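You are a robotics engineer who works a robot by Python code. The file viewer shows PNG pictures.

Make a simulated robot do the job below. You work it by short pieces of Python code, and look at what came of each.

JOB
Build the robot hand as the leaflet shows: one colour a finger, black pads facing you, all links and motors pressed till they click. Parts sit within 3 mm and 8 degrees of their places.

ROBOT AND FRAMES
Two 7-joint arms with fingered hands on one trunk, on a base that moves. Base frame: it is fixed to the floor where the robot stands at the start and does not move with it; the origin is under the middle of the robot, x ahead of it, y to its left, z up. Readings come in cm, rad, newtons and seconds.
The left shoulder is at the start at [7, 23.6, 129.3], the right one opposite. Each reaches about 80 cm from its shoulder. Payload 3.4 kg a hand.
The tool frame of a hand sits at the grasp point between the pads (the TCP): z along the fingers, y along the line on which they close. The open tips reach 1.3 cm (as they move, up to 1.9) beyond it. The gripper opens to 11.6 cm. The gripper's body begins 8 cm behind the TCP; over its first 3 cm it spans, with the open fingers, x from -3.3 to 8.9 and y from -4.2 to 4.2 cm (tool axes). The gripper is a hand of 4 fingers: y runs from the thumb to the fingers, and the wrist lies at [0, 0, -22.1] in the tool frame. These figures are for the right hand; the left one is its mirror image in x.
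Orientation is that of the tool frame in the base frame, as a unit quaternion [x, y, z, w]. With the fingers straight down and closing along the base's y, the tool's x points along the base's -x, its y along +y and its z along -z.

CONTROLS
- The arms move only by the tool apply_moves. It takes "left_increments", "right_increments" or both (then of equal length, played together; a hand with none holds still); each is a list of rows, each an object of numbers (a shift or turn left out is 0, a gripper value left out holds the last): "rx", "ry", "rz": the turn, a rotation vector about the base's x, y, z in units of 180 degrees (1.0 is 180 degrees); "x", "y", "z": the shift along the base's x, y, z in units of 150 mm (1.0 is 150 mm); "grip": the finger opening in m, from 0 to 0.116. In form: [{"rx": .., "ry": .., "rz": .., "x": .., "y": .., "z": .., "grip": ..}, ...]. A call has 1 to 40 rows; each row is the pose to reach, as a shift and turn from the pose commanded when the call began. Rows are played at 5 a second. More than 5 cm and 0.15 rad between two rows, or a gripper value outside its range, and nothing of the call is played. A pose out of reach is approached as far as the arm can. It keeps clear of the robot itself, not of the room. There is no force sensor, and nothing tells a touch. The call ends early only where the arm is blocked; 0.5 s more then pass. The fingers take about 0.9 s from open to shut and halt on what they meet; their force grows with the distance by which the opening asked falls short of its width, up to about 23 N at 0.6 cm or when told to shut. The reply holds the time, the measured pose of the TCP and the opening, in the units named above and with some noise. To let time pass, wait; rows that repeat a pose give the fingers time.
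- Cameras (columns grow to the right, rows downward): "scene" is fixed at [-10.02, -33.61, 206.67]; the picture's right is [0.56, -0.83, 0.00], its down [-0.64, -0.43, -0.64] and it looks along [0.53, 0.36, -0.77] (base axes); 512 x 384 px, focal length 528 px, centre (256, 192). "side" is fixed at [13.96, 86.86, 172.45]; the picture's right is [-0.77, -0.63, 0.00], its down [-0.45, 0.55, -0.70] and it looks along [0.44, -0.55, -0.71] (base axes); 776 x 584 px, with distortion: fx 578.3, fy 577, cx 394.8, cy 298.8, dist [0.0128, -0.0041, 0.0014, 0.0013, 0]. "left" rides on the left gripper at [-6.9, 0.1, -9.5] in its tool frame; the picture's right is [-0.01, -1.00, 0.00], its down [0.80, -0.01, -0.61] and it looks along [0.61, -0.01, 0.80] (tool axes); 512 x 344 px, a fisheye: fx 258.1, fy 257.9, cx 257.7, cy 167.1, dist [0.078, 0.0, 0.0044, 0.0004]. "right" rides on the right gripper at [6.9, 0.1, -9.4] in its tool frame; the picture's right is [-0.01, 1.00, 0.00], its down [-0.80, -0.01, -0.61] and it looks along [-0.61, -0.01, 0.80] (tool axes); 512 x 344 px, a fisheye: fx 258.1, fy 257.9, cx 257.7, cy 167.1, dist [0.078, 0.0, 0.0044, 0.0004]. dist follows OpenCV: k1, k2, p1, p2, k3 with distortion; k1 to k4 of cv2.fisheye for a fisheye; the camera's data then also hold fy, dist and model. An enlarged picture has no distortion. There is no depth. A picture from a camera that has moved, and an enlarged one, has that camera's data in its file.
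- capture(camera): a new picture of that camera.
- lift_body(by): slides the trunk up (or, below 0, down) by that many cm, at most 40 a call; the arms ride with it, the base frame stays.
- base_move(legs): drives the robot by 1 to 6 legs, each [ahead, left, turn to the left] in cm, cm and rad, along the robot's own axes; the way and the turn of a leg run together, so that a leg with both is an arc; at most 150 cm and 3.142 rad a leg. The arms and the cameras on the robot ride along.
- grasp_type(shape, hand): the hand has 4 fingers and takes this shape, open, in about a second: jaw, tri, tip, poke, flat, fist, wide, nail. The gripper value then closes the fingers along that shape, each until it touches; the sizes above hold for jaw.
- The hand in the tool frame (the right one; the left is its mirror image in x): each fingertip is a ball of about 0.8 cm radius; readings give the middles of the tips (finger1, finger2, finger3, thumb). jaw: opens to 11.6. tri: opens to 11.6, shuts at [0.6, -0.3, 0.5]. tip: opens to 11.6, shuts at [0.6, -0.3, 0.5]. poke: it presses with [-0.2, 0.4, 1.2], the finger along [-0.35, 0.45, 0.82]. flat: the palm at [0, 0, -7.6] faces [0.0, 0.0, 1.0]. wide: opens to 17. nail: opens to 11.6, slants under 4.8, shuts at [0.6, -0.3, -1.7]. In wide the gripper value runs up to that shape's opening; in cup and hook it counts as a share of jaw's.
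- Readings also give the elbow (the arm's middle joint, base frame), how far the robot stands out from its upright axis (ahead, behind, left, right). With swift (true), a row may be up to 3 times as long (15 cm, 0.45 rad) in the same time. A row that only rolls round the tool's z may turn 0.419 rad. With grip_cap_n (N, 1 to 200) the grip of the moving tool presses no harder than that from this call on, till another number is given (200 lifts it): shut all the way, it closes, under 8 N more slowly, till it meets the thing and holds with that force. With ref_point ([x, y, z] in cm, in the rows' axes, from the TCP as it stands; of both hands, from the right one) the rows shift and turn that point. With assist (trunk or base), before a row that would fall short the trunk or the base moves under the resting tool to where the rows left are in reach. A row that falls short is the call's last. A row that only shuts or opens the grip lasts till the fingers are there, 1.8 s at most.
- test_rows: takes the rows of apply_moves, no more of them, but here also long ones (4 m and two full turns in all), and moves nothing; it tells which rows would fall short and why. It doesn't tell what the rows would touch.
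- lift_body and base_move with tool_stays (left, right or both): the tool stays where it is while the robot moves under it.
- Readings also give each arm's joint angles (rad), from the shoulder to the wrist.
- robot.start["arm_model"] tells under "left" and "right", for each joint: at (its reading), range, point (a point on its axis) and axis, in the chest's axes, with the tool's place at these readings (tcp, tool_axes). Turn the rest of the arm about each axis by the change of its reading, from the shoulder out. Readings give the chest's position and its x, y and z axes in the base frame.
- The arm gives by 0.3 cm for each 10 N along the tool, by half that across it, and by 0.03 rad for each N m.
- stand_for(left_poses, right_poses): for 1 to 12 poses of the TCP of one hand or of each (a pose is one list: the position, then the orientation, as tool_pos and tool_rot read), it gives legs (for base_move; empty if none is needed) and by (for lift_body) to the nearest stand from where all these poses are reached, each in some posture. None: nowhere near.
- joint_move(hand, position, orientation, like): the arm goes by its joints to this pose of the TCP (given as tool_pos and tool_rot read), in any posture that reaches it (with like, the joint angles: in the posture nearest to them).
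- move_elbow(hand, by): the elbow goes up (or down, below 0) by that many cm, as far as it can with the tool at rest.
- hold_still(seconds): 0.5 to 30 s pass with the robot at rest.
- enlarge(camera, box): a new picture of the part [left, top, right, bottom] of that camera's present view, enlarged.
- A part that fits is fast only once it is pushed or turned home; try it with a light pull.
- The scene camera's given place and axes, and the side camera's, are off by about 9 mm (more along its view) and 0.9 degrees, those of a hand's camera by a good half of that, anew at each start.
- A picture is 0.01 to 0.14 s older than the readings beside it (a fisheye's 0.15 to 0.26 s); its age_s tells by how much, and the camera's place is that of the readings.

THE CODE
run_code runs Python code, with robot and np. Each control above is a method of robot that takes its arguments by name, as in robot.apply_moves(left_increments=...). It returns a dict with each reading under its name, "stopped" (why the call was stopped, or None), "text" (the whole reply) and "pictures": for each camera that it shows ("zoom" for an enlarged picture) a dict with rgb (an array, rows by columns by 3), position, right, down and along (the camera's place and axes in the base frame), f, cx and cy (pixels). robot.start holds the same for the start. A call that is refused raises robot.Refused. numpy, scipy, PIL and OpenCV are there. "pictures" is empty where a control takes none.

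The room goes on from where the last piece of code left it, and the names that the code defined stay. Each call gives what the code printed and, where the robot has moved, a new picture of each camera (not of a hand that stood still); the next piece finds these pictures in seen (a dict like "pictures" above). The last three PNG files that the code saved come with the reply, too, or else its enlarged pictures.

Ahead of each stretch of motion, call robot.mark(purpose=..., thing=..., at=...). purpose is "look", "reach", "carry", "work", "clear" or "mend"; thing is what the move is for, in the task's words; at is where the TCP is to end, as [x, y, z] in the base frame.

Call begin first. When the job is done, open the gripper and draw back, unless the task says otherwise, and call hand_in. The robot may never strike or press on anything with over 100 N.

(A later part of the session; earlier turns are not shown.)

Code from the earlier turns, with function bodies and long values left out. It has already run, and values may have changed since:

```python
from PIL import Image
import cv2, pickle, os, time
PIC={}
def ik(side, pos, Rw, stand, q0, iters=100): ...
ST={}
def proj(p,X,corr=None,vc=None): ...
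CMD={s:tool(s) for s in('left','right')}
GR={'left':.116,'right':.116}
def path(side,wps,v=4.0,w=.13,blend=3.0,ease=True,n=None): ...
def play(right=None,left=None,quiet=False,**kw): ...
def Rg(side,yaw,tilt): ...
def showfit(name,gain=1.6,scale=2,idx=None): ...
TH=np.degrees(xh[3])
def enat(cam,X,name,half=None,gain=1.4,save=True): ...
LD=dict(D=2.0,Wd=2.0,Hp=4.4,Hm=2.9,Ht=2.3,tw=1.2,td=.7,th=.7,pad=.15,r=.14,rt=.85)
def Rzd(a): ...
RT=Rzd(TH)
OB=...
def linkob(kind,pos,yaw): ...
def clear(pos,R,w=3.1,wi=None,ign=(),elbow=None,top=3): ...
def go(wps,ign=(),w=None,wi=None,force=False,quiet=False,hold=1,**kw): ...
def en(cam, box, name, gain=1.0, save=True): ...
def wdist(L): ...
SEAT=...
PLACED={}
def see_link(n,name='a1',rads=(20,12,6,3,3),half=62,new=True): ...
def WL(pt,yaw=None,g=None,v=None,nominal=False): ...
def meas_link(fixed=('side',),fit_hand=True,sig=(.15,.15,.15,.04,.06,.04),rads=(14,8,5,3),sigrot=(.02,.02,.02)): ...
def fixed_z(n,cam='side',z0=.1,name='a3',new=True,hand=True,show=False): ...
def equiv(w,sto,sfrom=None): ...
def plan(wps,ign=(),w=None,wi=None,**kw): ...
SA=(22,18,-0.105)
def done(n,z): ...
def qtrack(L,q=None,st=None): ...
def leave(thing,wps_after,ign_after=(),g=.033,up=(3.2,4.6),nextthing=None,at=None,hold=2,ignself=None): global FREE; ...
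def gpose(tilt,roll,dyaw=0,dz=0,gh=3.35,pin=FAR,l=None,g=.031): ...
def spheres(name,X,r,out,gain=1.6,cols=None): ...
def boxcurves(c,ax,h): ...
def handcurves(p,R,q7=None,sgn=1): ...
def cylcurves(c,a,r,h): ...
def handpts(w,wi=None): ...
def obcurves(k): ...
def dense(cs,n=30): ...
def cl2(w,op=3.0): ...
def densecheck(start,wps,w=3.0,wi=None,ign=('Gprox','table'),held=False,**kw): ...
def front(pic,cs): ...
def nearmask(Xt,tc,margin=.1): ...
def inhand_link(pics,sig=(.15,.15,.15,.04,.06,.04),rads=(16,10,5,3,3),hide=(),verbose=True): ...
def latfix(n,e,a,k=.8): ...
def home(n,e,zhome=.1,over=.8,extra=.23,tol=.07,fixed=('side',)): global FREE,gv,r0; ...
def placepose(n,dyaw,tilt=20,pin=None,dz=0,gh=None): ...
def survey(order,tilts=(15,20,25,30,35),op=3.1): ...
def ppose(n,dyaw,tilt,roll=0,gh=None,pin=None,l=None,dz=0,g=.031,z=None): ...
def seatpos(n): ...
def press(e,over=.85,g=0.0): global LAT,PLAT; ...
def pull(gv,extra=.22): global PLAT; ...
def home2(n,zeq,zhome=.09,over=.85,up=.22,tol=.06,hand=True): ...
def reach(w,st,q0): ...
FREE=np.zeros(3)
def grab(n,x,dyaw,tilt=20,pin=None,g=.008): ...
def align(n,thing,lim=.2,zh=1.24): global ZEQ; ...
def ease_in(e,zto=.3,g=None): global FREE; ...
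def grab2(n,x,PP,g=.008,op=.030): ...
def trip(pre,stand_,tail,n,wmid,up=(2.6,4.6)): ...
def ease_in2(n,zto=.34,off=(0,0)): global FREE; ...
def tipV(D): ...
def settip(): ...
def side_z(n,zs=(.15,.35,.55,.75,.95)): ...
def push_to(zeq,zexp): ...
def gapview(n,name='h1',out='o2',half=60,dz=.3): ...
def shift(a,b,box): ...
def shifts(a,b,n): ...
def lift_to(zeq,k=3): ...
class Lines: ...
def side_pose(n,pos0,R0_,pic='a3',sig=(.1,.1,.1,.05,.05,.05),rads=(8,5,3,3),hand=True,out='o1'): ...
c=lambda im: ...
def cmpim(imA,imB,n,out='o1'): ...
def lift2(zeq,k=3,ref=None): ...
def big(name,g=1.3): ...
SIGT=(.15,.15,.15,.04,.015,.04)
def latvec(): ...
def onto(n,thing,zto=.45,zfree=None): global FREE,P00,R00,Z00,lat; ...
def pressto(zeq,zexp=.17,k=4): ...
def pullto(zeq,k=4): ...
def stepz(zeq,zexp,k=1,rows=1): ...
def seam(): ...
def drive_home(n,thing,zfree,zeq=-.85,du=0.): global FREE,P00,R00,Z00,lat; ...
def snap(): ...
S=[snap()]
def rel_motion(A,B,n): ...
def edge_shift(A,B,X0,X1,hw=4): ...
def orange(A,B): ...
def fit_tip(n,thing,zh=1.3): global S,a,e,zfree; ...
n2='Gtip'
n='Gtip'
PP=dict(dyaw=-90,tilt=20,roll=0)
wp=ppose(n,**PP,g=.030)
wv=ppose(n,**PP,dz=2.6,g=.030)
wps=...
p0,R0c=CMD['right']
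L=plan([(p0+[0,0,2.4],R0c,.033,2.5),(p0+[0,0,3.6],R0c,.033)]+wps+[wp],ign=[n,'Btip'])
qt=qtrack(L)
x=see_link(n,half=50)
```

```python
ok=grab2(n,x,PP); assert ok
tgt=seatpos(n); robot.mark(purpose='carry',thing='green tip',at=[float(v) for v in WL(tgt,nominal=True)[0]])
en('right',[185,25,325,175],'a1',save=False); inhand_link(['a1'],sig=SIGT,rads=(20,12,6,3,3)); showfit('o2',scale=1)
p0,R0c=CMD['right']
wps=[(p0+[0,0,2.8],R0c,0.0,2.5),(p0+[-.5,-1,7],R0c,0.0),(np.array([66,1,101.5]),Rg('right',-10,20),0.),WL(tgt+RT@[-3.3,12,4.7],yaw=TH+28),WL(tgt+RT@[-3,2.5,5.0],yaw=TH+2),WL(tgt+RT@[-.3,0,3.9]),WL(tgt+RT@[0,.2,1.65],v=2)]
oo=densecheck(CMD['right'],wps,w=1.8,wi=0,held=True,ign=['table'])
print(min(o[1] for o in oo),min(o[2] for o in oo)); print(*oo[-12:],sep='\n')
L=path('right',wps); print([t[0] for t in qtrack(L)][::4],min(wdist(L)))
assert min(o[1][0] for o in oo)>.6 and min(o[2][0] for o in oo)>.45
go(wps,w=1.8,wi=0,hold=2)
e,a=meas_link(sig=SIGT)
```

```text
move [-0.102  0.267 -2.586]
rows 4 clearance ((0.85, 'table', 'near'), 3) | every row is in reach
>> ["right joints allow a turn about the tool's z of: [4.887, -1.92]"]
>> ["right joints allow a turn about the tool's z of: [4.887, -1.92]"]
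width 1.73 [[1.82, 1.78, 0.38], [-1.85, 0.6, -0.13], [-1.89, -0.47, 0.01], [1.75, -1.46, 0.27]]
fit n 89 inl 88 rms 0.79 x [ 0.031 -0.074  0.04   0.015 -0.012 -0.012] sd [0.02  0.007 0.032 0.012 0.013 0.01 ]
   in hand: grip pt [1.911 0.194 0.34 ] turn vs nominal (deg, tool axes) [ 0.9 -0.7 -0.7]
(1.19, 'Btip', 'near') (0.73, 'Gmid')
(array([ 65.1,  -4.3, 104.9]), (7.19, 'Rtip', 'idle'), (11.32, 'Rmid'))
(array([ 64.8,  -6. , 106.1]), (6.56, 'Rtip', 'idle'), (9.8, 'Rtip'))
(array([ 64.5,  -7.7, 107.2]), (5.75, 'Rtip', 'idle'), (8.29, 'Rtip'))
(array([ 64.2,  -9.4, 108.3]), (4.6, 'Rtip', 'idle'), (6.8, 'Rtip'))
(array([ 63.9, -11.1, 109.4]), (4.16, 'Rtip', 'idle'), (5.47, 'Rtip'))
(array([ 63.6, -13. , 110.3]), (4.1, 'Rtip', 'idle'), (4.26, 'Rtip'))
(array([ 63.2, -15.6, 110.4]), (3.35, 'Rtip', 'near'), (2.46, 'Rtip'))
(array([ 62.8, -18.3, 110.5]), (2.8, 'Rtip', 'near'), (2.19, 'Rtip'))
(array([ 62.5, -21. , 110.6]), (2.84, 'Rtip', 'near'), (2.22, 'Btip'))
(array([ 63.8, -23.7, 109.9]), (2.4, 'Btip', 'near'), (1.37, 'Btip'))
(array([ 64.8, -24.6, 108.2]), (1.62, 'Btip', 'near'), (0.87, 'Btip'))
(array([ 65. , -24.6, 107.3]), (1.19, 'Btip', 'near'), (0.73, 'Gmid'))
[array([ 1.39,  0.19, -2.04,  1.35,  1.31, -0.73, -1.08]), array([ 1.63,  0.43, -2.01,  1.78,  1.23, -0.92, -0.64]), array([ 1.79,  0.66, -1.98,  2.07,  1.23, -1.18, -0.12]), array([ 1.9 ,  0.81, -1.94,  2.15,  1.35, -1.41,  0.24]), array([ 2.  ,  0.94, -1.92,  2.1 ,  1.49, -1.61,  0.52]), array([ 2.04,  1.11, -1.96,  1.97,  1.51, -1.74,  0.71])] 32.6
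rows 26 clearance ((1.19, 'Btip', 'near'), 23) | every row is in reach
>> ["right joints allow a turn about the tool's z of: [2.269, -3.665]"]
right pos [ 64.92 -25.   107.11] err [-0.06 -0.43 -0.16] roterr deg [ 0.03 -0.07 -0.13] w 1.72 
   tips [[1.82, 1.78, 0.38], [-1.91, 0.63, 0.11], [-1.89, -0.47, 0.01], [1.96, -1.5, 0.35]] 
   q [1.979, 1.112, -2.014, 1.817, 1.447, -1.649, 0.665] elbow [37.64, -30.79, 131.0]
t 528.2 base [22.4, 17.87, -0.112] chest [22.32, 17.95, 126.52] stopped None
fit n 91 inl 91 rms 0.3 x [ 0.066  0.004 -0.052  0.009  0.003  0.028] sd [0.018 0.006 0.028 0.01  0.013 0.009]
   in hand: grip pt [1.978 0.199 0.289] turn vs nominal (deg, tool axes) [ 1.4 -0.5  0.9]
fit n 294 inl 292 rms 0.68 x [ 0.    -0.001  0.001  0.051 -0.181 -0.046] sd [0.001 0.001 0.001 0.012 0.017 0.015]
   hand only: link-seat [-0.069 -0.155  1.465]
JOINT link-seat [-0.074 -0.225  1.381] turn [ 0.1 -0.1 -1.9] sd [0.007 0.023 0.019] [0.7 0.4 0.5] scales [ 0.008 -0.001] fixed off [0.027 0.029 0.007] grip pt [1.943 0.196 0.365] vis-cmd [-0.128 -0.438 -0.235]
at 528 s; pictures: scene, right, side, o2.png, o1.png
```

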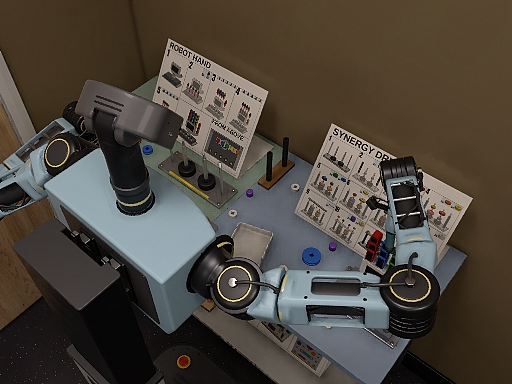

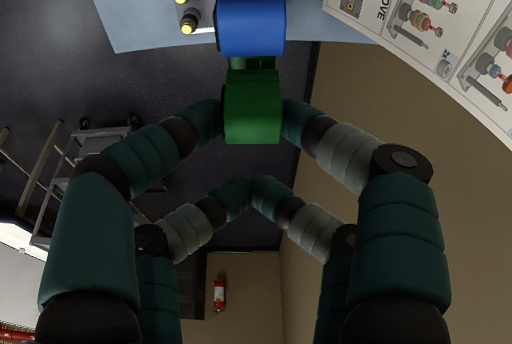

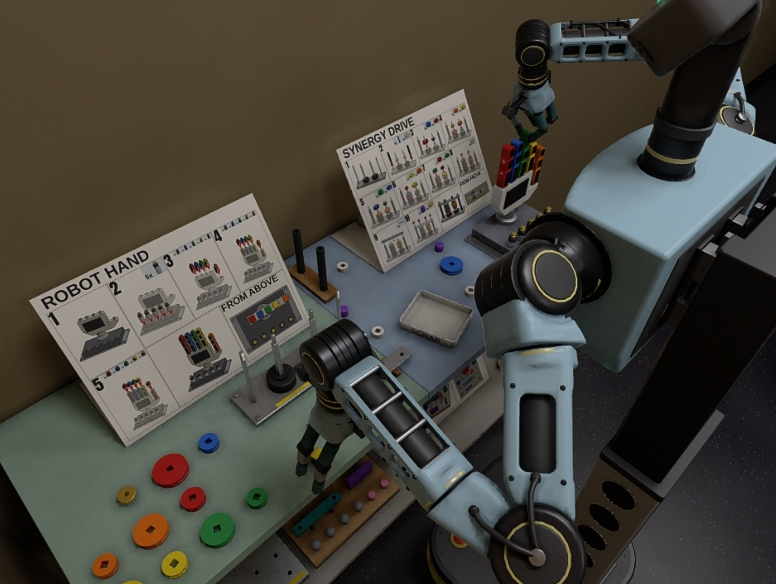

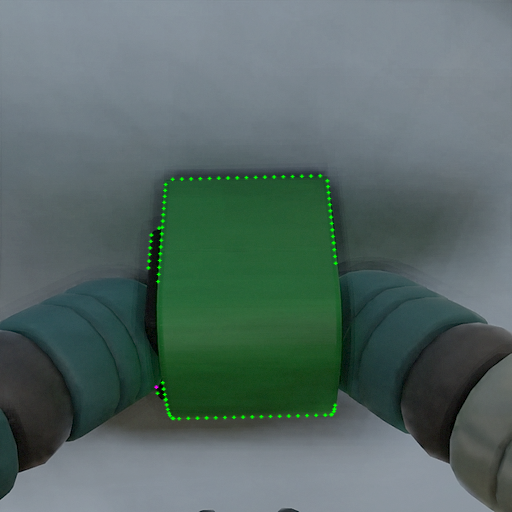

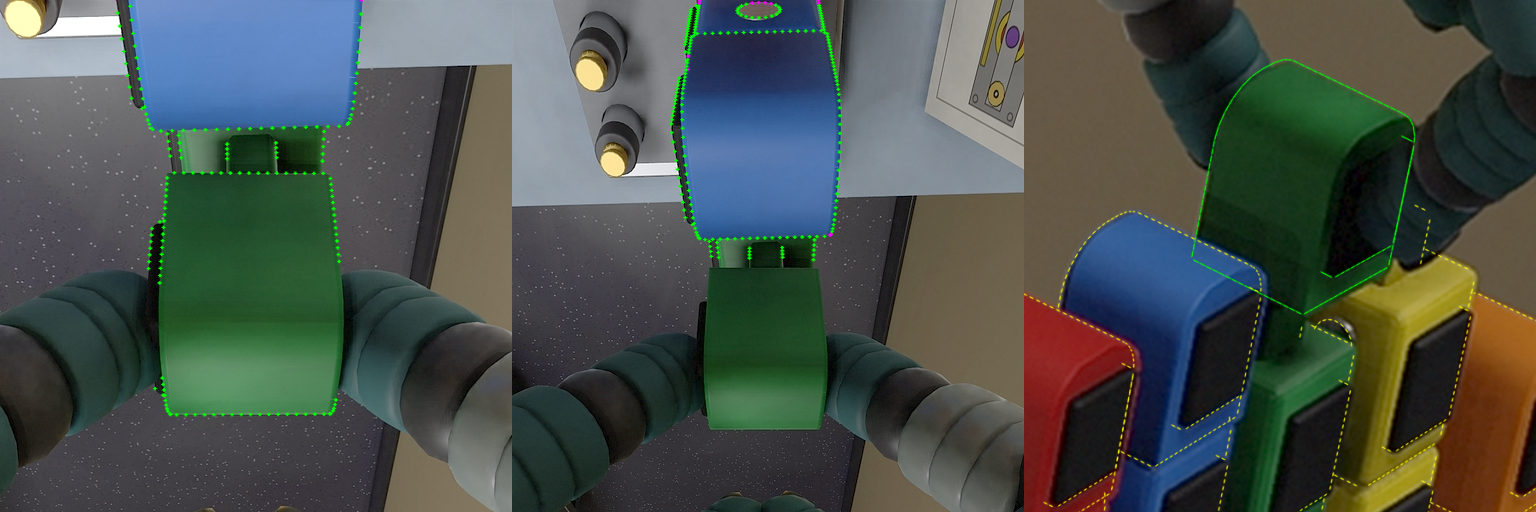

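```python
z=fit_tip(n,'green tip',zh=1.28)
```

```text
rows 4 clearance ((0.93, 'Btip', 'near'), 1) | every row is in reach
>> ["right joints allow a turn about the tool's z of: [2.269, -3.491]"]
fit n 72 inl 72 rms 0.26 x [ 0.029  0.002 -0.069 -0.003  0.    -0.001] sd [0.02  0.007 0.031 0.011 0.014 0.01 ]
   in hand: grip pt [1.973 0.198 0.296] turn vs nominal (deg, tool axes) [ 1.4 -0.6  1. ]
fit n 299 inl 298 rms 0.77 x [-0.001 -0.001 -0.001 -0.035 -0.196 -0.041] sd [0.001 0.001 0.001 0.012 0.014 0.014]
   hand only: link-seat [0.111 0.092 1.314]
JOINT link-seat [0.103 0.088 1.313] turn [-0.2 -0.  -0.1] sd [0.007 0.024 0.02 ] [0.7 0.3 0.5] scales [0.003 0.004] fixed off [0.027 0.028 0.006] grip pt [1.97  0.198 0.31 ] vis-cmd [-0.023 -0.394 -0.24 ]
   side z of Gtip: 1.271 +-0.019 (u 0.068, n 75)
>> ["right joints allow a turn about the tool's z of: [2.269, -3.665]"]
side z of Gtip: 0.157 +-0.019 (u -0.018, n 46) score 42.3
PRESS zeq -0.85 z 0.157 F(cam) 29.2 F(give) 28.3 [-0.013  0.303  0.85 ]
fit n 53 inl 53 rms 0.31 x [-0.106 -0.003 -0.147 -0.007  0.    -0.038] sd [0.029 0.008 0.042 0.015 0.015 0.011]
   in hand: grip pt [1.865 0.195 0.164] turn vs nominal (deg, tool axes) [ 1.2 -0.7 -1.1]
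fit n 325 inl 319 rms 0.87 x [-0.001 -0.001  0.    -0.004 -0.123 -0.221] sd [0.001 0.001 0.001 0.01  0.011 0.012]
   hand only: link-seat [-0.017  0.048  0.166]
JOINT link-seat [-0.017  0.074  0.198] turn [ 0.2 -0.2  2.2] sd [0.007 0.029 0.026] [1.1 0.5 0.6] scales [-0.001  0.006] fixed off [0.028 0.029 0.004] grip pt [1.871 0.196 0.152] vis-cmd [-0.051 -0.142  0.636]
at 531 s; pictures: scene, right, side, o0.png, o1.png
```

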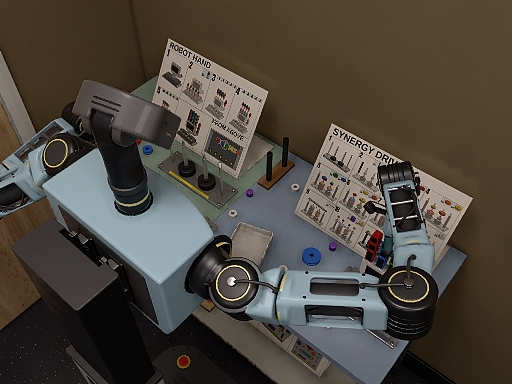

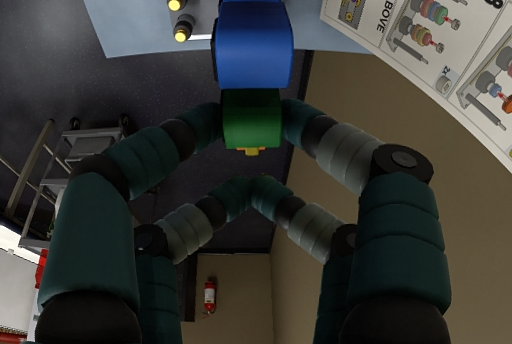

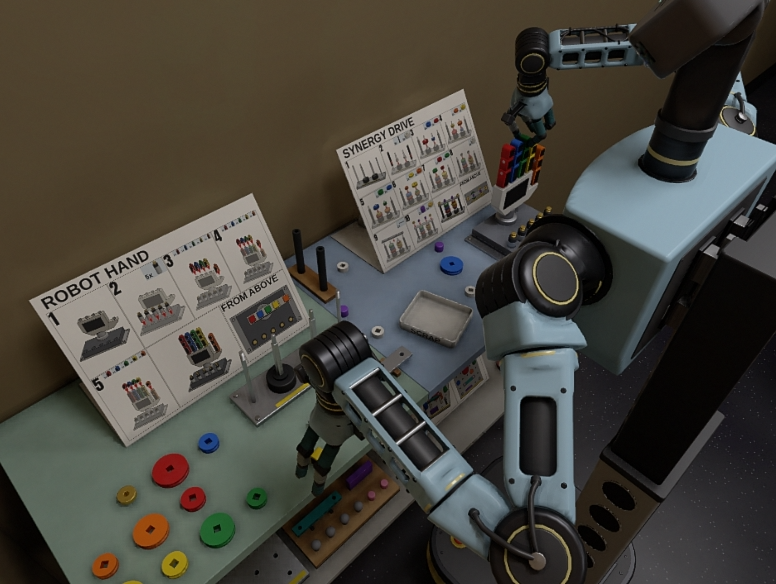

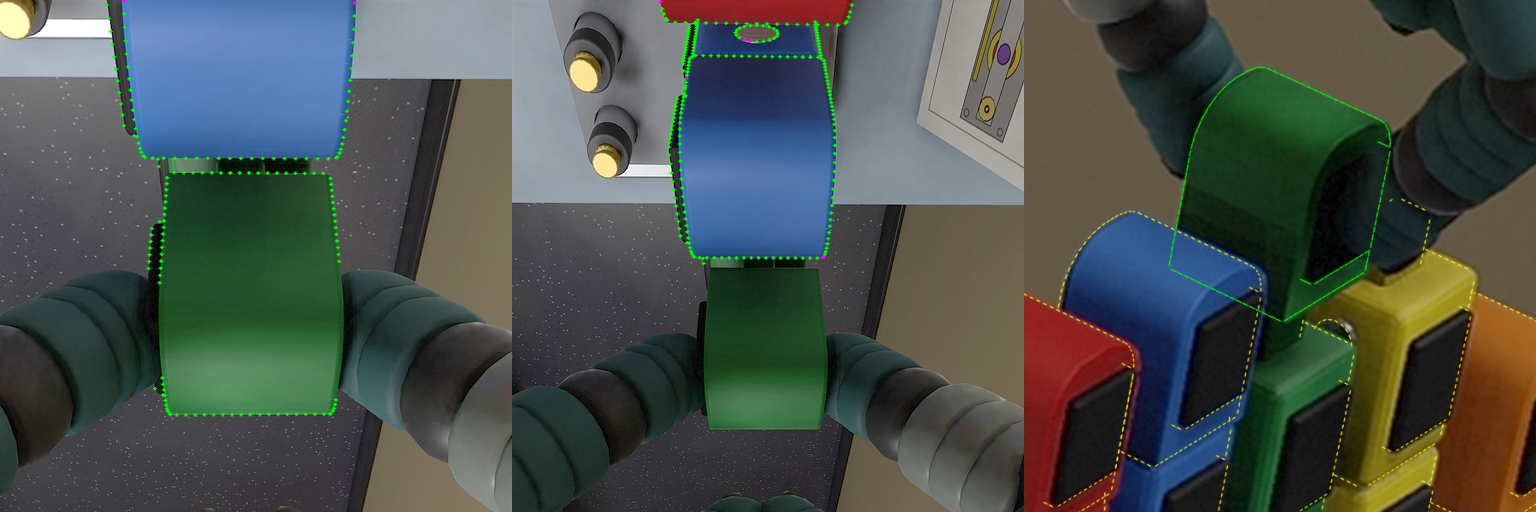

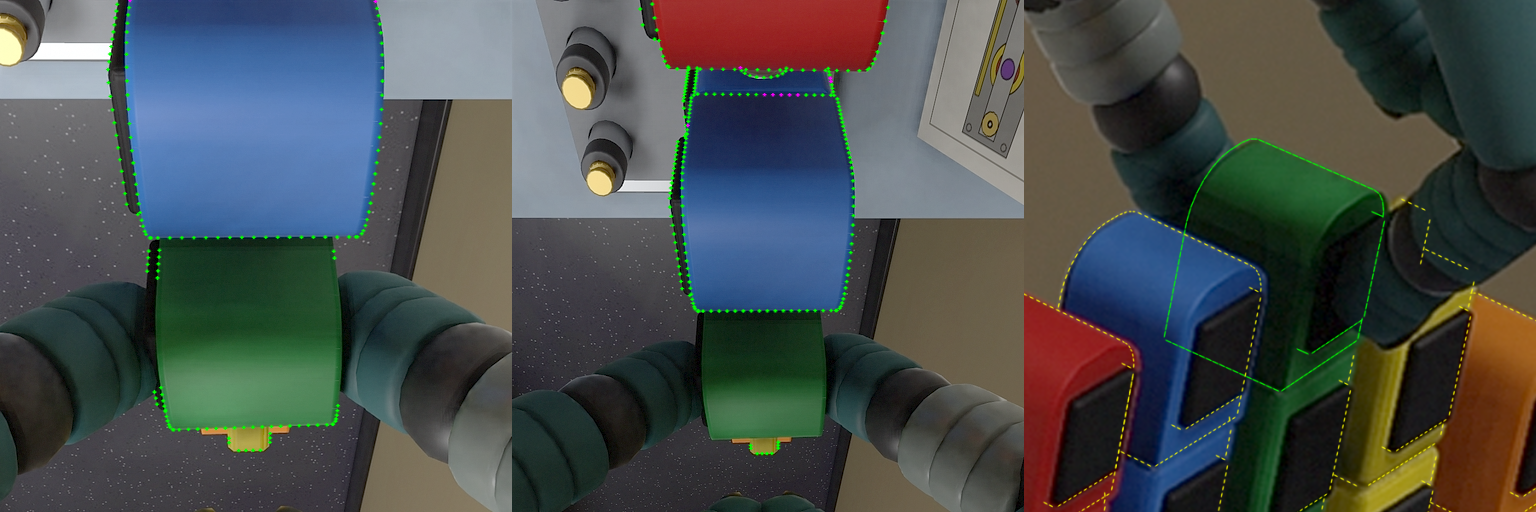

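```python
z=pullto(.24,k=3); S.append(snap()); cmpim(S[0][0],S[1][0],n,'o2')
e,a=meas_link(sig=SIGT)
```

```text
>> ["right joints allow a turn about the tool's z of: [2.269, -3.665]"]
side z of Gtip: 0.189 +-0.019 (u -0.010, n 49) score 44.4
zeq 0.24 z 0.189 F(cam) -1.5 F(give) -2.7 [-0.107  0.03  -0.08 ]
pad corner 397 330 [-0.011  0.05 ] 0.99
top 422 269 [-0.023  0.051] 0.966
top back fail
mid pad top 403 350 [0.011 0.022] 0.943
fit n 55 inl 55 rms 0.28 x [ 0.08   0.016  0.09  -0.004 -0.     0.007] sd [0.026 0.008 0.039 0.014 0.015 0.01 ]
   in hand: grip pt [1.951 0.211 0.242] turn vs nominal (deg, tool axes) [ 0.9 -0.7 -0.8]
fit n 346 inl 343 rms 0.92 x [ 0.    -0.002 -0.001 -0.154 -0.138 -0.207] sd [0.001 0.001 0.001 0.01  0.009 0.012]
   hand only: link-seat [-0.     0.033  0.182]
JOINT link-seat [-0.008  0.053  0.205] turn [0.3 0.1 1.8] sd [0.007 0.025 0.021] [1.1 0.5 0.6] scales [-0.001  0.006] fixed off [0.028 0.028 0.003] grip pt [1.951 0.21  0.241] vis-cmd [-0.05  -0.356 -0.335]
at 532 s; pictures: scene, side, o2.png, o1.png
```

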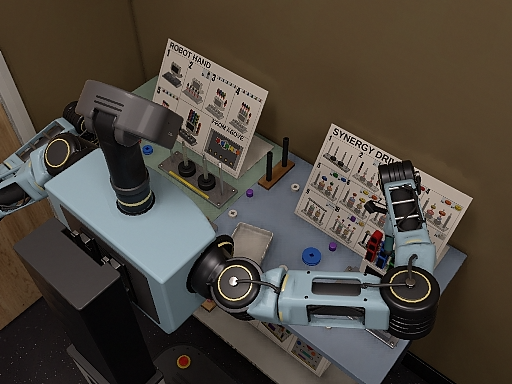

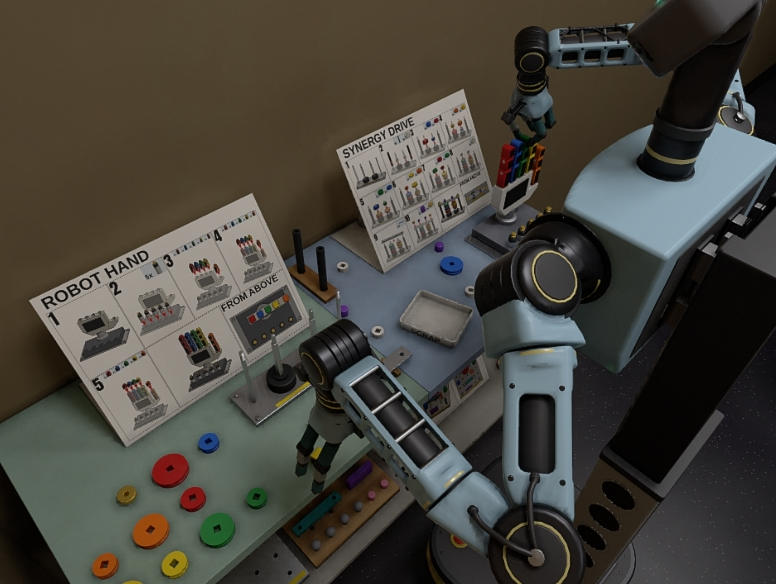

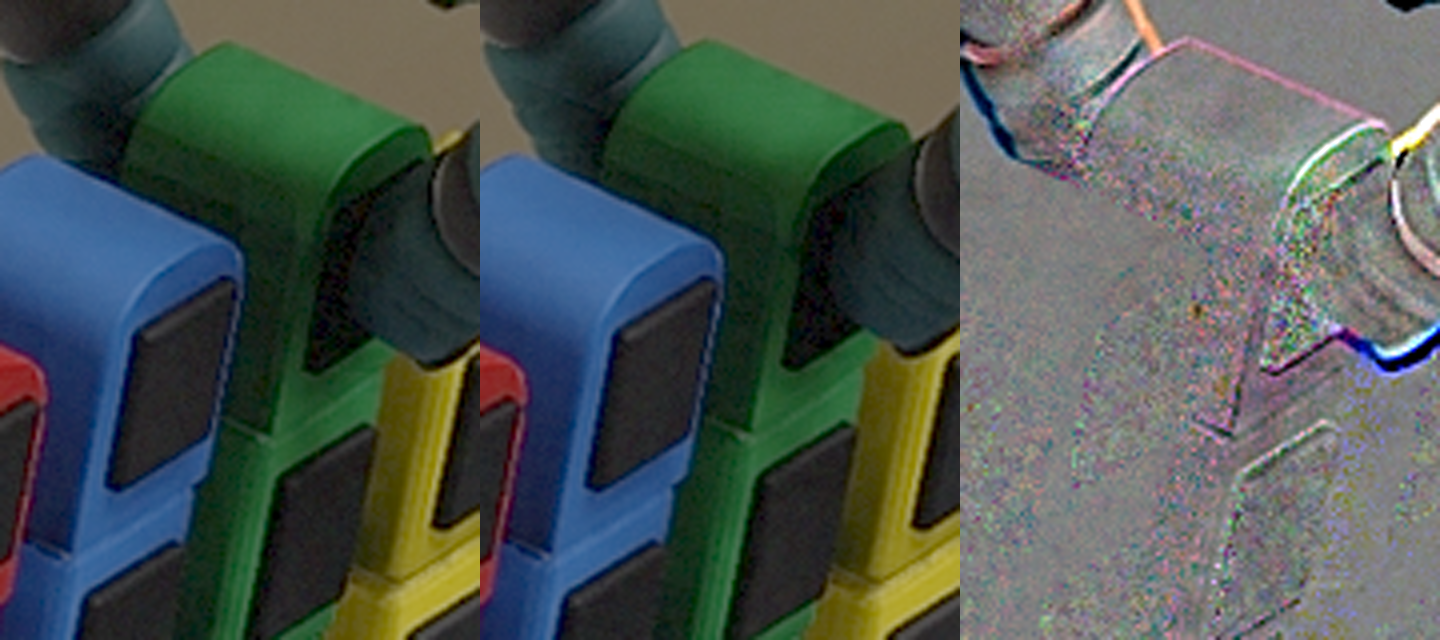

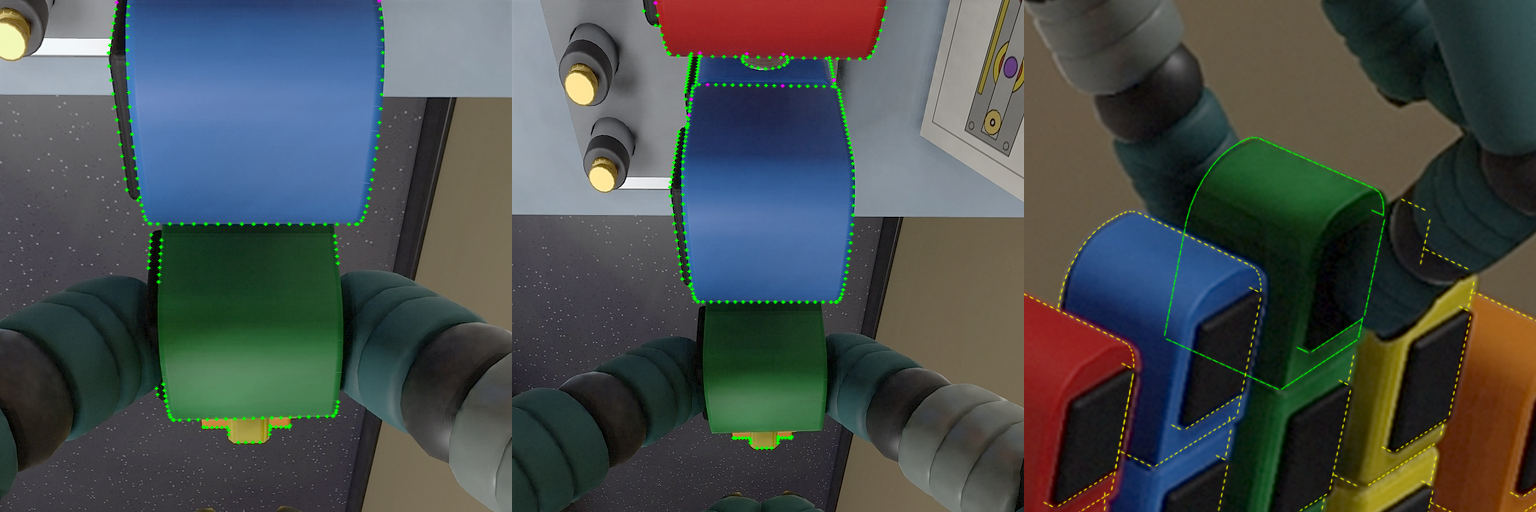

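```python
def edge_slope(im,x0,x1,y0,y1):
    g=im.astype(float); xs=np.arange(x0,x1,4); ys=[]
    for x_ in xs:
        pr=g[y0:y1,x_-2:x_+2].mean(1); d=np.linalg.norm(np.gradient(pr,axis=0),axis=1); d=np.clip(d-.5*d.max(),0,None); ys.append(y0+(d*np.arange(len(d))).sum()/d.sum())
    c=np.polyfit(xs,ys,1); return round(np.degrees(np.arctan(c[0])),2),round(np.polyval(c,(x0+x1)/2),1),round(np.std(ys-np.polyval(c,xs)),2)
A1=PIC['a1']['rgb'].copy(); print('blue',edge_slope(A1,160,345,210,238),'green',edge_slope(A1,180,325,406,424))
p,R=CMD['right']; c=seatpos(n)+RT@[0,0,0]-FREE; B=Rzd(-2.5)
t=c+B@(p-c); t[2]=p[2]-.08
play(right=[(t,B@R,0.)]*2,quiet=True)
e,a=meas_link(sig=SIGT); A2=PIC['a1']['rgb'].copy(); print('blue',edge_slope(A2,160,345,205,242),'green',edge_slope(A2,180,325,404,426))
S.append(snap()); cmpim(S[1][0],S[2][0],n,'o2')
```

```text
blue (np.float64(-0.24), np.float64(223.6), np.float64(0.89)) green (np.float64(-1.52), np.float64(418.0), np.float64(0.59))
>> ["right joints allow a turn about the tool's z of: [2.269, -3.665]"]
fit n 54 inl 54 rms 0.27 x [ 0.009 -0.004  0.023 -0.002 -0.     0.003] sd [0.026 0.008 0.039 0.015 0.015 0.011]
   in hand: grip pt [1.961 0.206 0.264] turn vs nominal (deg, tool axes) [ 1.1 -0.6 -0.5]
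fit n 329 inl 321 rms 0.95 x [ 0.001 -0.     0.001  0.023 -0.086 -0.1  ] sd [0.001 0.001 0.001 0.01  0.01  0.012]
   hand only: link-seat [-0.017  0.03   0.198]
JOINT link-seat [-0.019  0.034  0.201] turn [ 0.1  0.3 -0.8] sd [0.007 0.025 0.022] [1.1 0.5 0.6] scales [0.002 0.006] fixed off [0.029 0.028 0.004] grip pt [1.951 0.204 0.284] vis-cmd [-0.039 -0.355 -0.212]
blue (np.float64(-1.66), np.float64(221.7), np.float64(0.48)) green (np.float64(-0.78), np.float64(417.9), np.float64(2.42))
pad corner 397 330 [-0.055 -0.001] 0.992
top 422 269 [-0.003 -0.014] 0.993
top back 393 254 [-0.979  0.518] 0.499
mid pad top 403 350 [-0.021 -0.032] 0.962
at 533 s; pictures: scene, side, o1.png, o2.png
```

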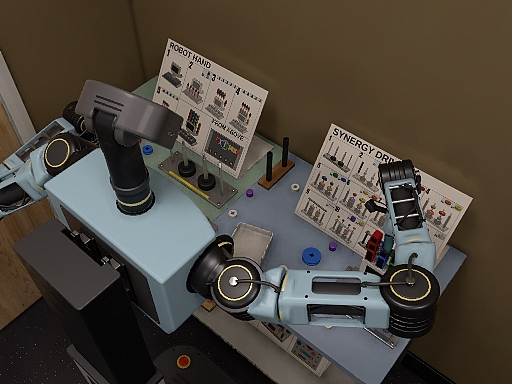

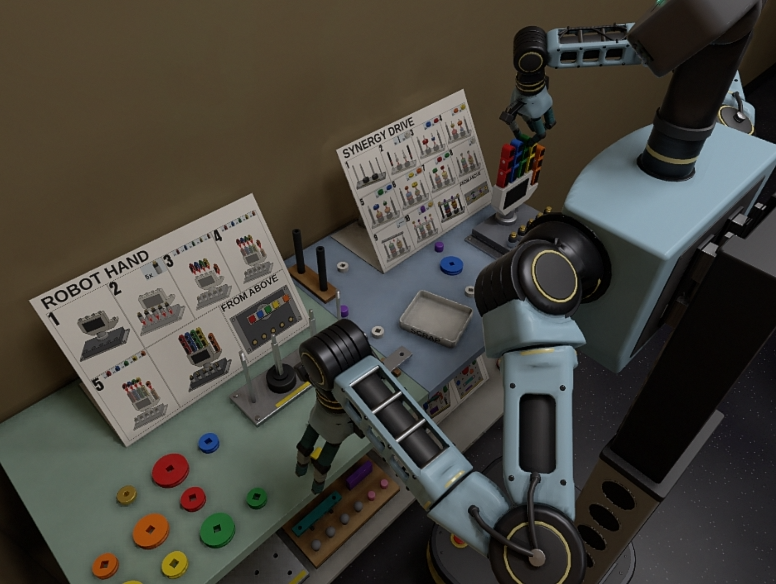

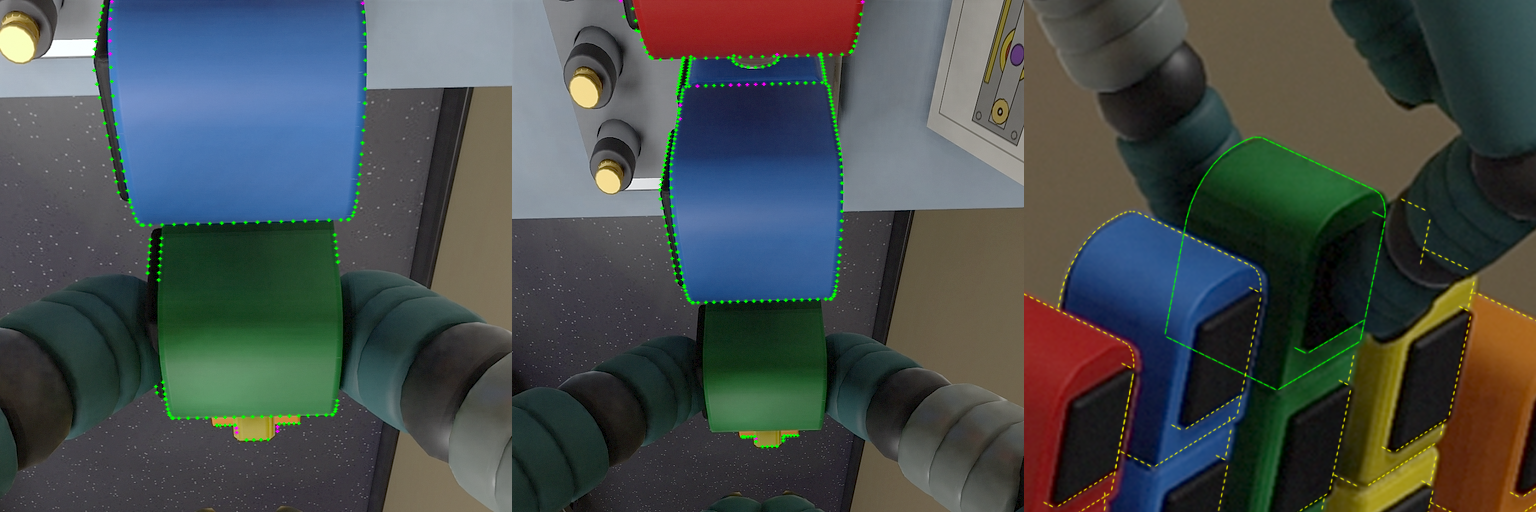

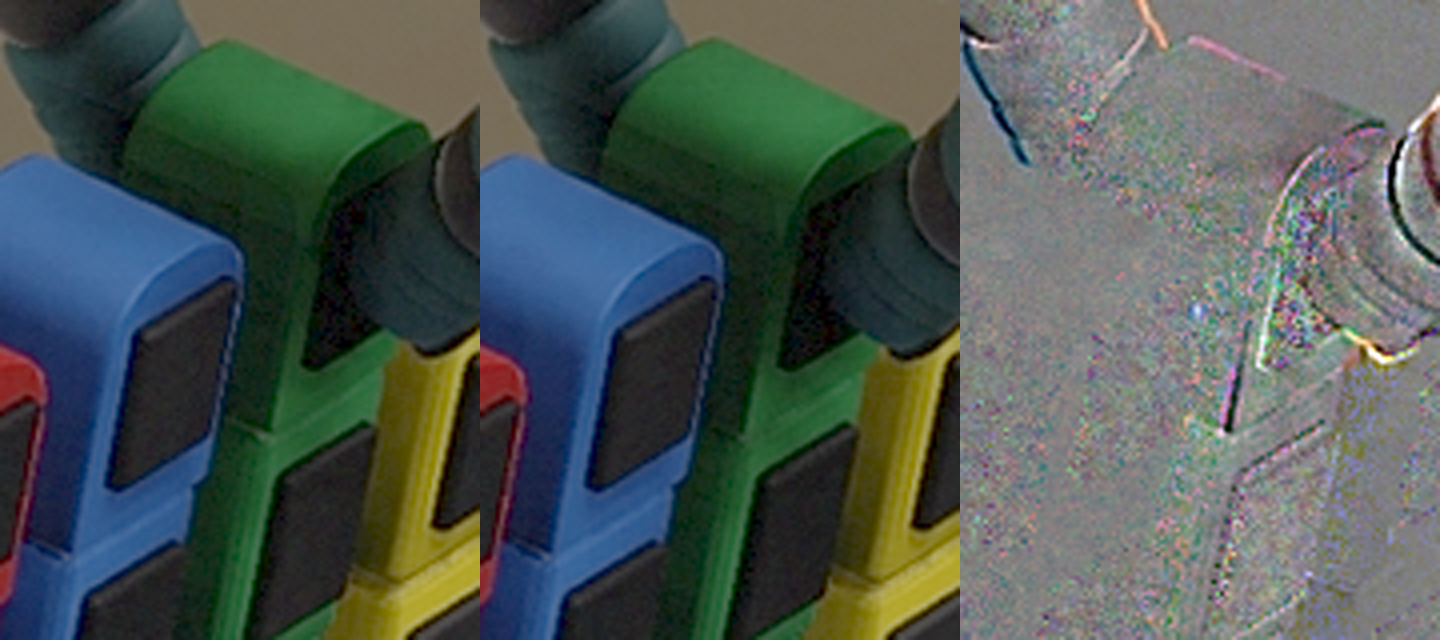

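```python
from scipy.ndimage import map_coordinates
def eshift(A,B,X0,X1,hw=3.5,q=None):
    """picture shift across the edge X0-X1 (px), and the normal"""
    q=PIC['a3'] if q is None else q
    a,b=proj(q,X0)[0],proj(q,X1)[0]; t=(b-a)/np.linalg.norm(b-a); nn=np.array([t[1],-t[0]]); s=np.arange(-hw,hw+.01,.1); prs=[]
    for im in (A,B):
        P=a+np.linspace(0,1,40)[:,None,None]*(b-a)+s[None,:,None]*nn
        pr=np.stack([map_coordinates(im[...,c].astype(float),[P[...,1],P[...,0]],order=3).mean(0) for c in range(3)],1); d=np.linalg.norm(np.gradient(pr,axis=0),axis=1); d=np.clip(d-.4*d.max(),0,None); prs.append((d*s).sum()/d.sum())
    return prs[1]-prs[0],nn,(X0+X1)/2,prs[0]
def part_motion(A,B,name):
    c=PLACED.get(name,seatpos(name)+[0,0,.18]); kind=name[1:]; H=LD['H'+kind[0]]; z0,z1=(.56,H-.52) if kind=='tip' else (.53,H-.48); P=lambda u,v,z: c+RT@[u,v,z]
    E={'pad left':(P(-1.06,.73,z0+.15),P(-1.06,.73,z1-.15)),'pad right':(P(-1.24,-.72,z0+.15),P(-1.24,-.72,z1-.15)),'pad top':(P(-1.06,.55,z1),P(-1.06,-.55,z1)),'pad foot':(P(-1.24,.55,z0),P(-1.24,-.55,z0))}
    out=[]
    for k,(X0,X1) in E.items():
        d,nn,X,o=eshift(A,B,X0,X1); r=X-c; per=((proj(PIC['a3'],X+np.radians(1)*np.cross([0,0,1],r))-proj(PIC['a3'],X))[0]@nn); out.append('%s %.2f px (%.2f px/deg)'%(k,d,per))
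    print(name,' | '.join(out))
for nm in ('Gtip','Gmid','Gprox','Bmid'): part_motion(S[1][0],S[2][0],nm)
a_=(255*(S[1][0]/255.)**.5); b_=(255*(S[2][0]/255.)**.5); d=np.clip(128+4*cv2.GaussianBlur(a_-b_,(0,0),.7),0,255).astype(np.uint8)
u,v=proj(PIC['a3'],seatpos(n)+[0,0,-2])[0].astype(int)
c_=lambda im: cv2.resize(im[v-130:v+110,u-60:u+60],None,fx=4,fy=4,interpolation=cv2.INTER_CUBIC)
Image.fromarray(np.hstack([c_(b_.astype(np.uint8)),c_(d)])).save('o1.png')
```

```text
Gtip pad left 1.03 px (-0.55 px/deg) | pad right 1.72 px (0.00 px/deg) | pad top -0.28 px (-0.00 px/deg) | pad foot -0.07 px (0.00 px/deg)
Gmid pad left -0.15 px (-0.54 px/deg) | pad right -0.15 px (0.00 px/deg) | pad top -0.29 px (0.00 px/deg) | pad foot -0.23 px (0.00 px/deg)
Gprox pad left -0.04 px (-0.53 px/deg) | pad right -0.08 px (0.00 px/deg) | pad top -0.13 px (-0.00 px/deg) | pad foot 0.01 px (0.00 px/deg)
Bmid pad left 0.01 px (-0.55 px/deg) | pad right 0.05 px (-0.00 px/deg) | pad top -0.00 px (0.00 px/deg) | pad foot 0.01 px (-0.00 px/deg)
at 533 s; pictures: o1.png
```

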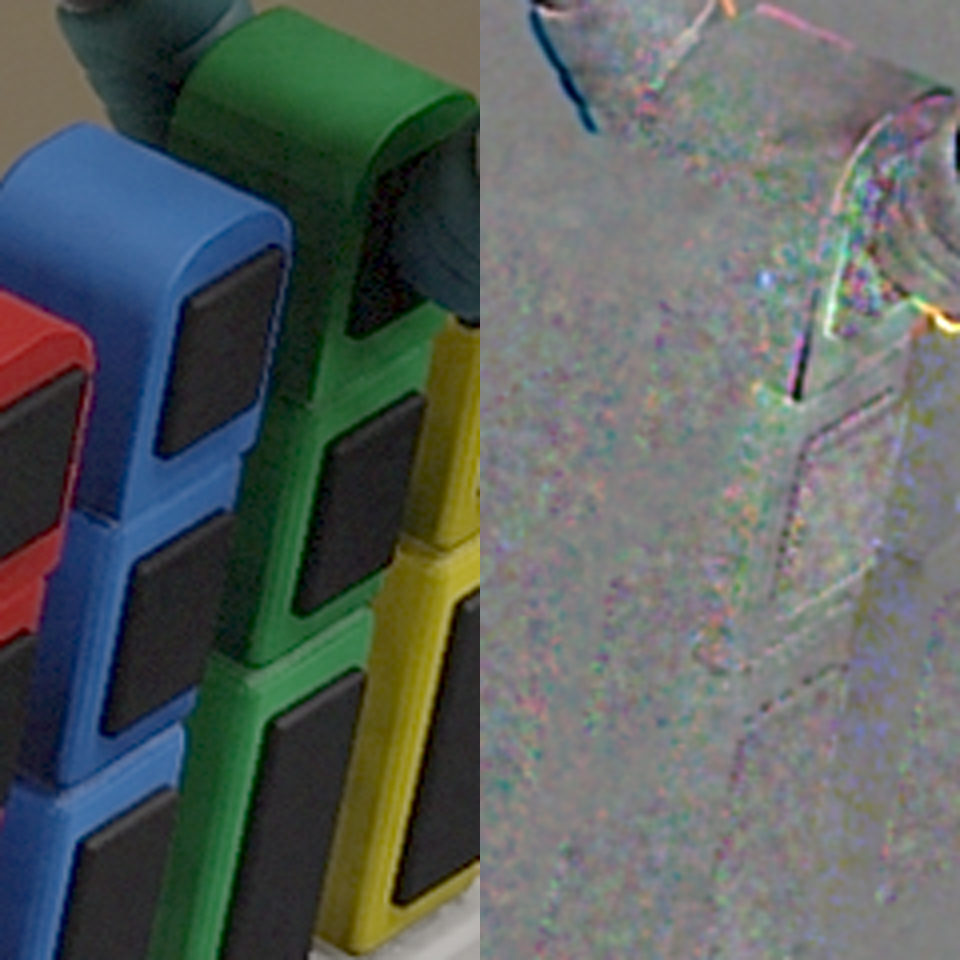

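```python
def epos(im,q,X0,X1,hw=3.0,N=60):
    """offset (px) of the black pad's edge from the model's line, by the half level in linear light"""
    a,b=proj(q,X0)[0],proj(q,X1)[0]; t=(b-a)/np.linalg.norm(b-a); nn=np.array([t[1],-t[0]]); s=np.arange(-hw,hw+.01,.05)
    P=a+np.linspace(0,1,N)[:,None,None]*(b-a)+s[None,:,None]*nn
    g=(im.astype(float)/255)@[.299,.587,.114]; pr=map_coordinates(g,[P[...,1],P[...,0]],order=3).mean(0); d=np.abs(np.gradient(pr)); d=np.clip(d-.5*d.max(),0,None)
    return (d*s).sum()/d.sum(),nn
res={}
for rep in range(3):
  for f in 'RBGYO':
    q=enat('side',SEAT[f]+[0,0,5],'a6',save=False)
    for kind in('prox','mid','tip'):
        nm=f+kind
        if nm not in PLACED: continue
        c=PLACED[nm]; H=LD['H'+kind[0]]; z0,z1=(.56,H-.52) if kind=='tip' else (.53,H-.48); P=lambda u,v,z: c+RT@[u,v,z]
        l,nl=epos(q['rgb'],q,P(-1.06,.73,z0+.2),P(-1.06,.73,z1-.2)); r,nr=epos(q['rgb'],q,P(-1.24,-.72,z0+.2),P(-1.24,-.72,z1-.2))
        res.setdefault(nm,[]).append((l,r))
for k,v in res.items(): v=np.array(v); print(k,'left %.2f right %.2f  diff %.2f +-%.2f px'%(*v.mean(0),(v[:,0]-v[:,1]).mean(),(v[:,0]-v[:,1]).std()))
q=enat('side',SEAT['G']+[0,0,5],'a6',save=False); Image.fromarray(cv2.resize(big('a6',1.6)[130:460,240:570],None,fx=3,fy=3,interpolation=cv2.INTER_CUBIC)).save('o1.png')
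```

```text
Rprox left -0.56 right -0.26  diff -0.30 +-0.00 px
Rmid left -1.30 right -1.41  diff 0.12 +-0.07 px
Rtip left -1.06 right -1.40  diff 0.34 +-0.02 px
Bprox left -0.37 right -0.05  diff -0.32 +-0.01 px
Bmid left -0.56 right -0.82  diff 0.26 +-0.06 px
Btip left -0.82 right -1.03  diff 0.20 +-0.02 px
Gprox left 0.30 right 0.05  diff 0.25 +-0.01 px
Gmid left -0.51 right -0.47  diff -0.04 +-0.01 px
Yprox left -0.15 right -0.05  diff -0.10 +-0.01 px
Ymid left -0.63 right -0.35  diff -0.28 +-0.01 px
Oprox left 0.33 right 0.40  diff -0.06 +-0.01 px
Omid left -0.09 right 0.05  diff -0.14 +-0.01 px
Otip left -0.46 right -0.11  diff -0.35 +-0.00 px
at 533 s; pictures: o1.png
```

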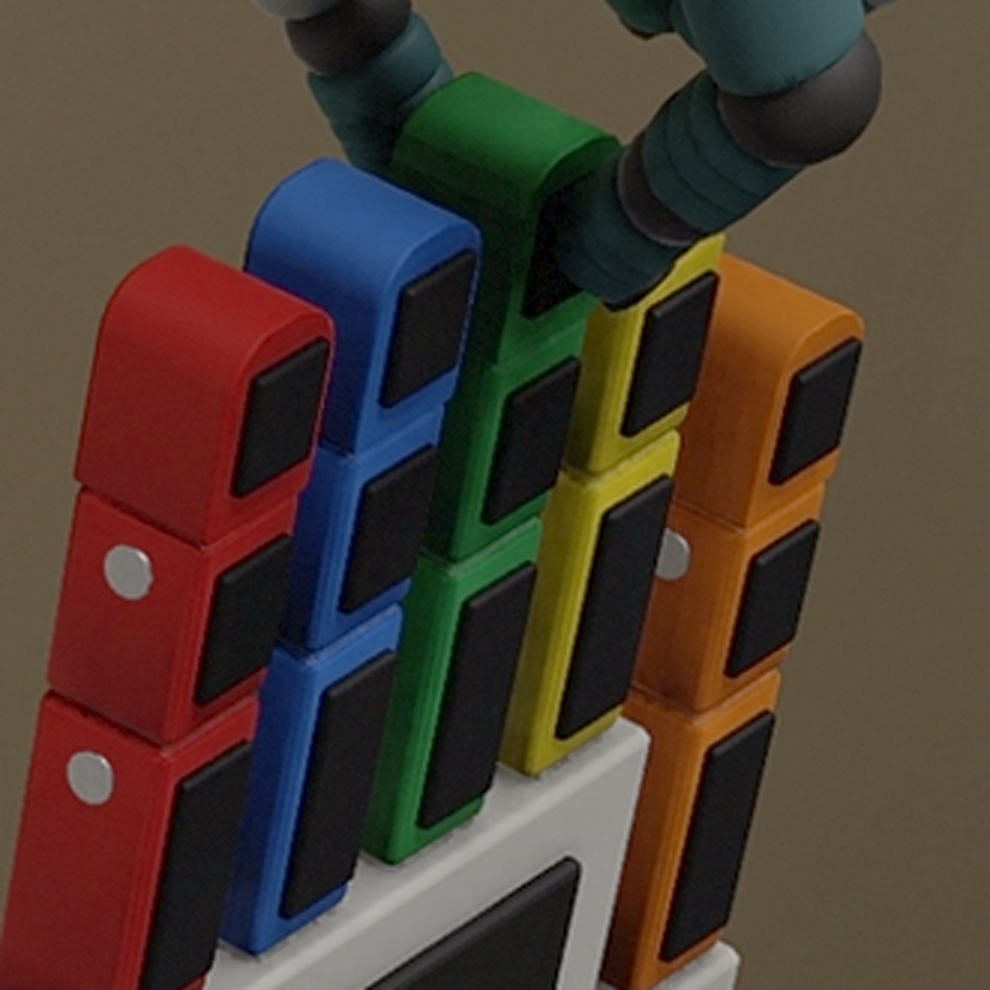

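```python
p,R=CMD['right']; robot.mark(purpose='mend',thing='green tip',at=[float(v) for v in p+[0,0,1.75]])
print([clear(p+[0,0,d],R,1.8,0,top=1) for d in (0,1,1.8)])
play(right=[(p+[0,0,1.75*f],R,0.) for f in (.35,.75,1,1)],quiet=True)
e,a=meas_link(sig=SIGT); zfree=fixed_z(n,z0=e[2]); print(fixed_z('Gmid',z0=.13))
```

```text
[[(0.78, 'Gmid', 'near')], [(1.04, 'Btip', 'near')], [(1.23, 'Btip', 'near')]]
>> ["right joints allow a turn about the tool's z of: [2.269, -3.665]"]
fit n 88 inl 88 rms 0.34 x [0.01  0.004 0.    0.009 0.001 0.011] sd [0.018 0.007 0.029 0.011 0.013 0.009]
   in hand: grip pt [1.961 0.208 0.284] turn vs nominal (deg, tool axes) [ 1.9 -0.5  0.3]
fit n 328 inl 324 rms 0.6 x [ 0.    -0.001  0.     0.12  -0.177 -0.093] sd [0.001 0.001 0.001 0.012 0.017 0.016]
   hand only: link-seat [0.071 0.005 1.98 ]
JOINT link-seat [ 0.062 -0.039  1.936] turn [ 0.6  0.6 -2. ] sd [0.007 0.022 0.018] [0.8 0.4 0.5] scales [0.006 0.003] fixed off [0.03  0.029 0.003] grip pt [1.92  0.203 0.359] vis-cmd [ 0.042 -0.393 -0.164]
   side z of Gtip: 1.997 +-0.018 (u 0.001, n 80)
   side z of Gmid: 0.128 +-0.023 (u -0.033, n 53)
0.12819386314317516
at 534 s; pictures: scene, right, side, o1.png
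```

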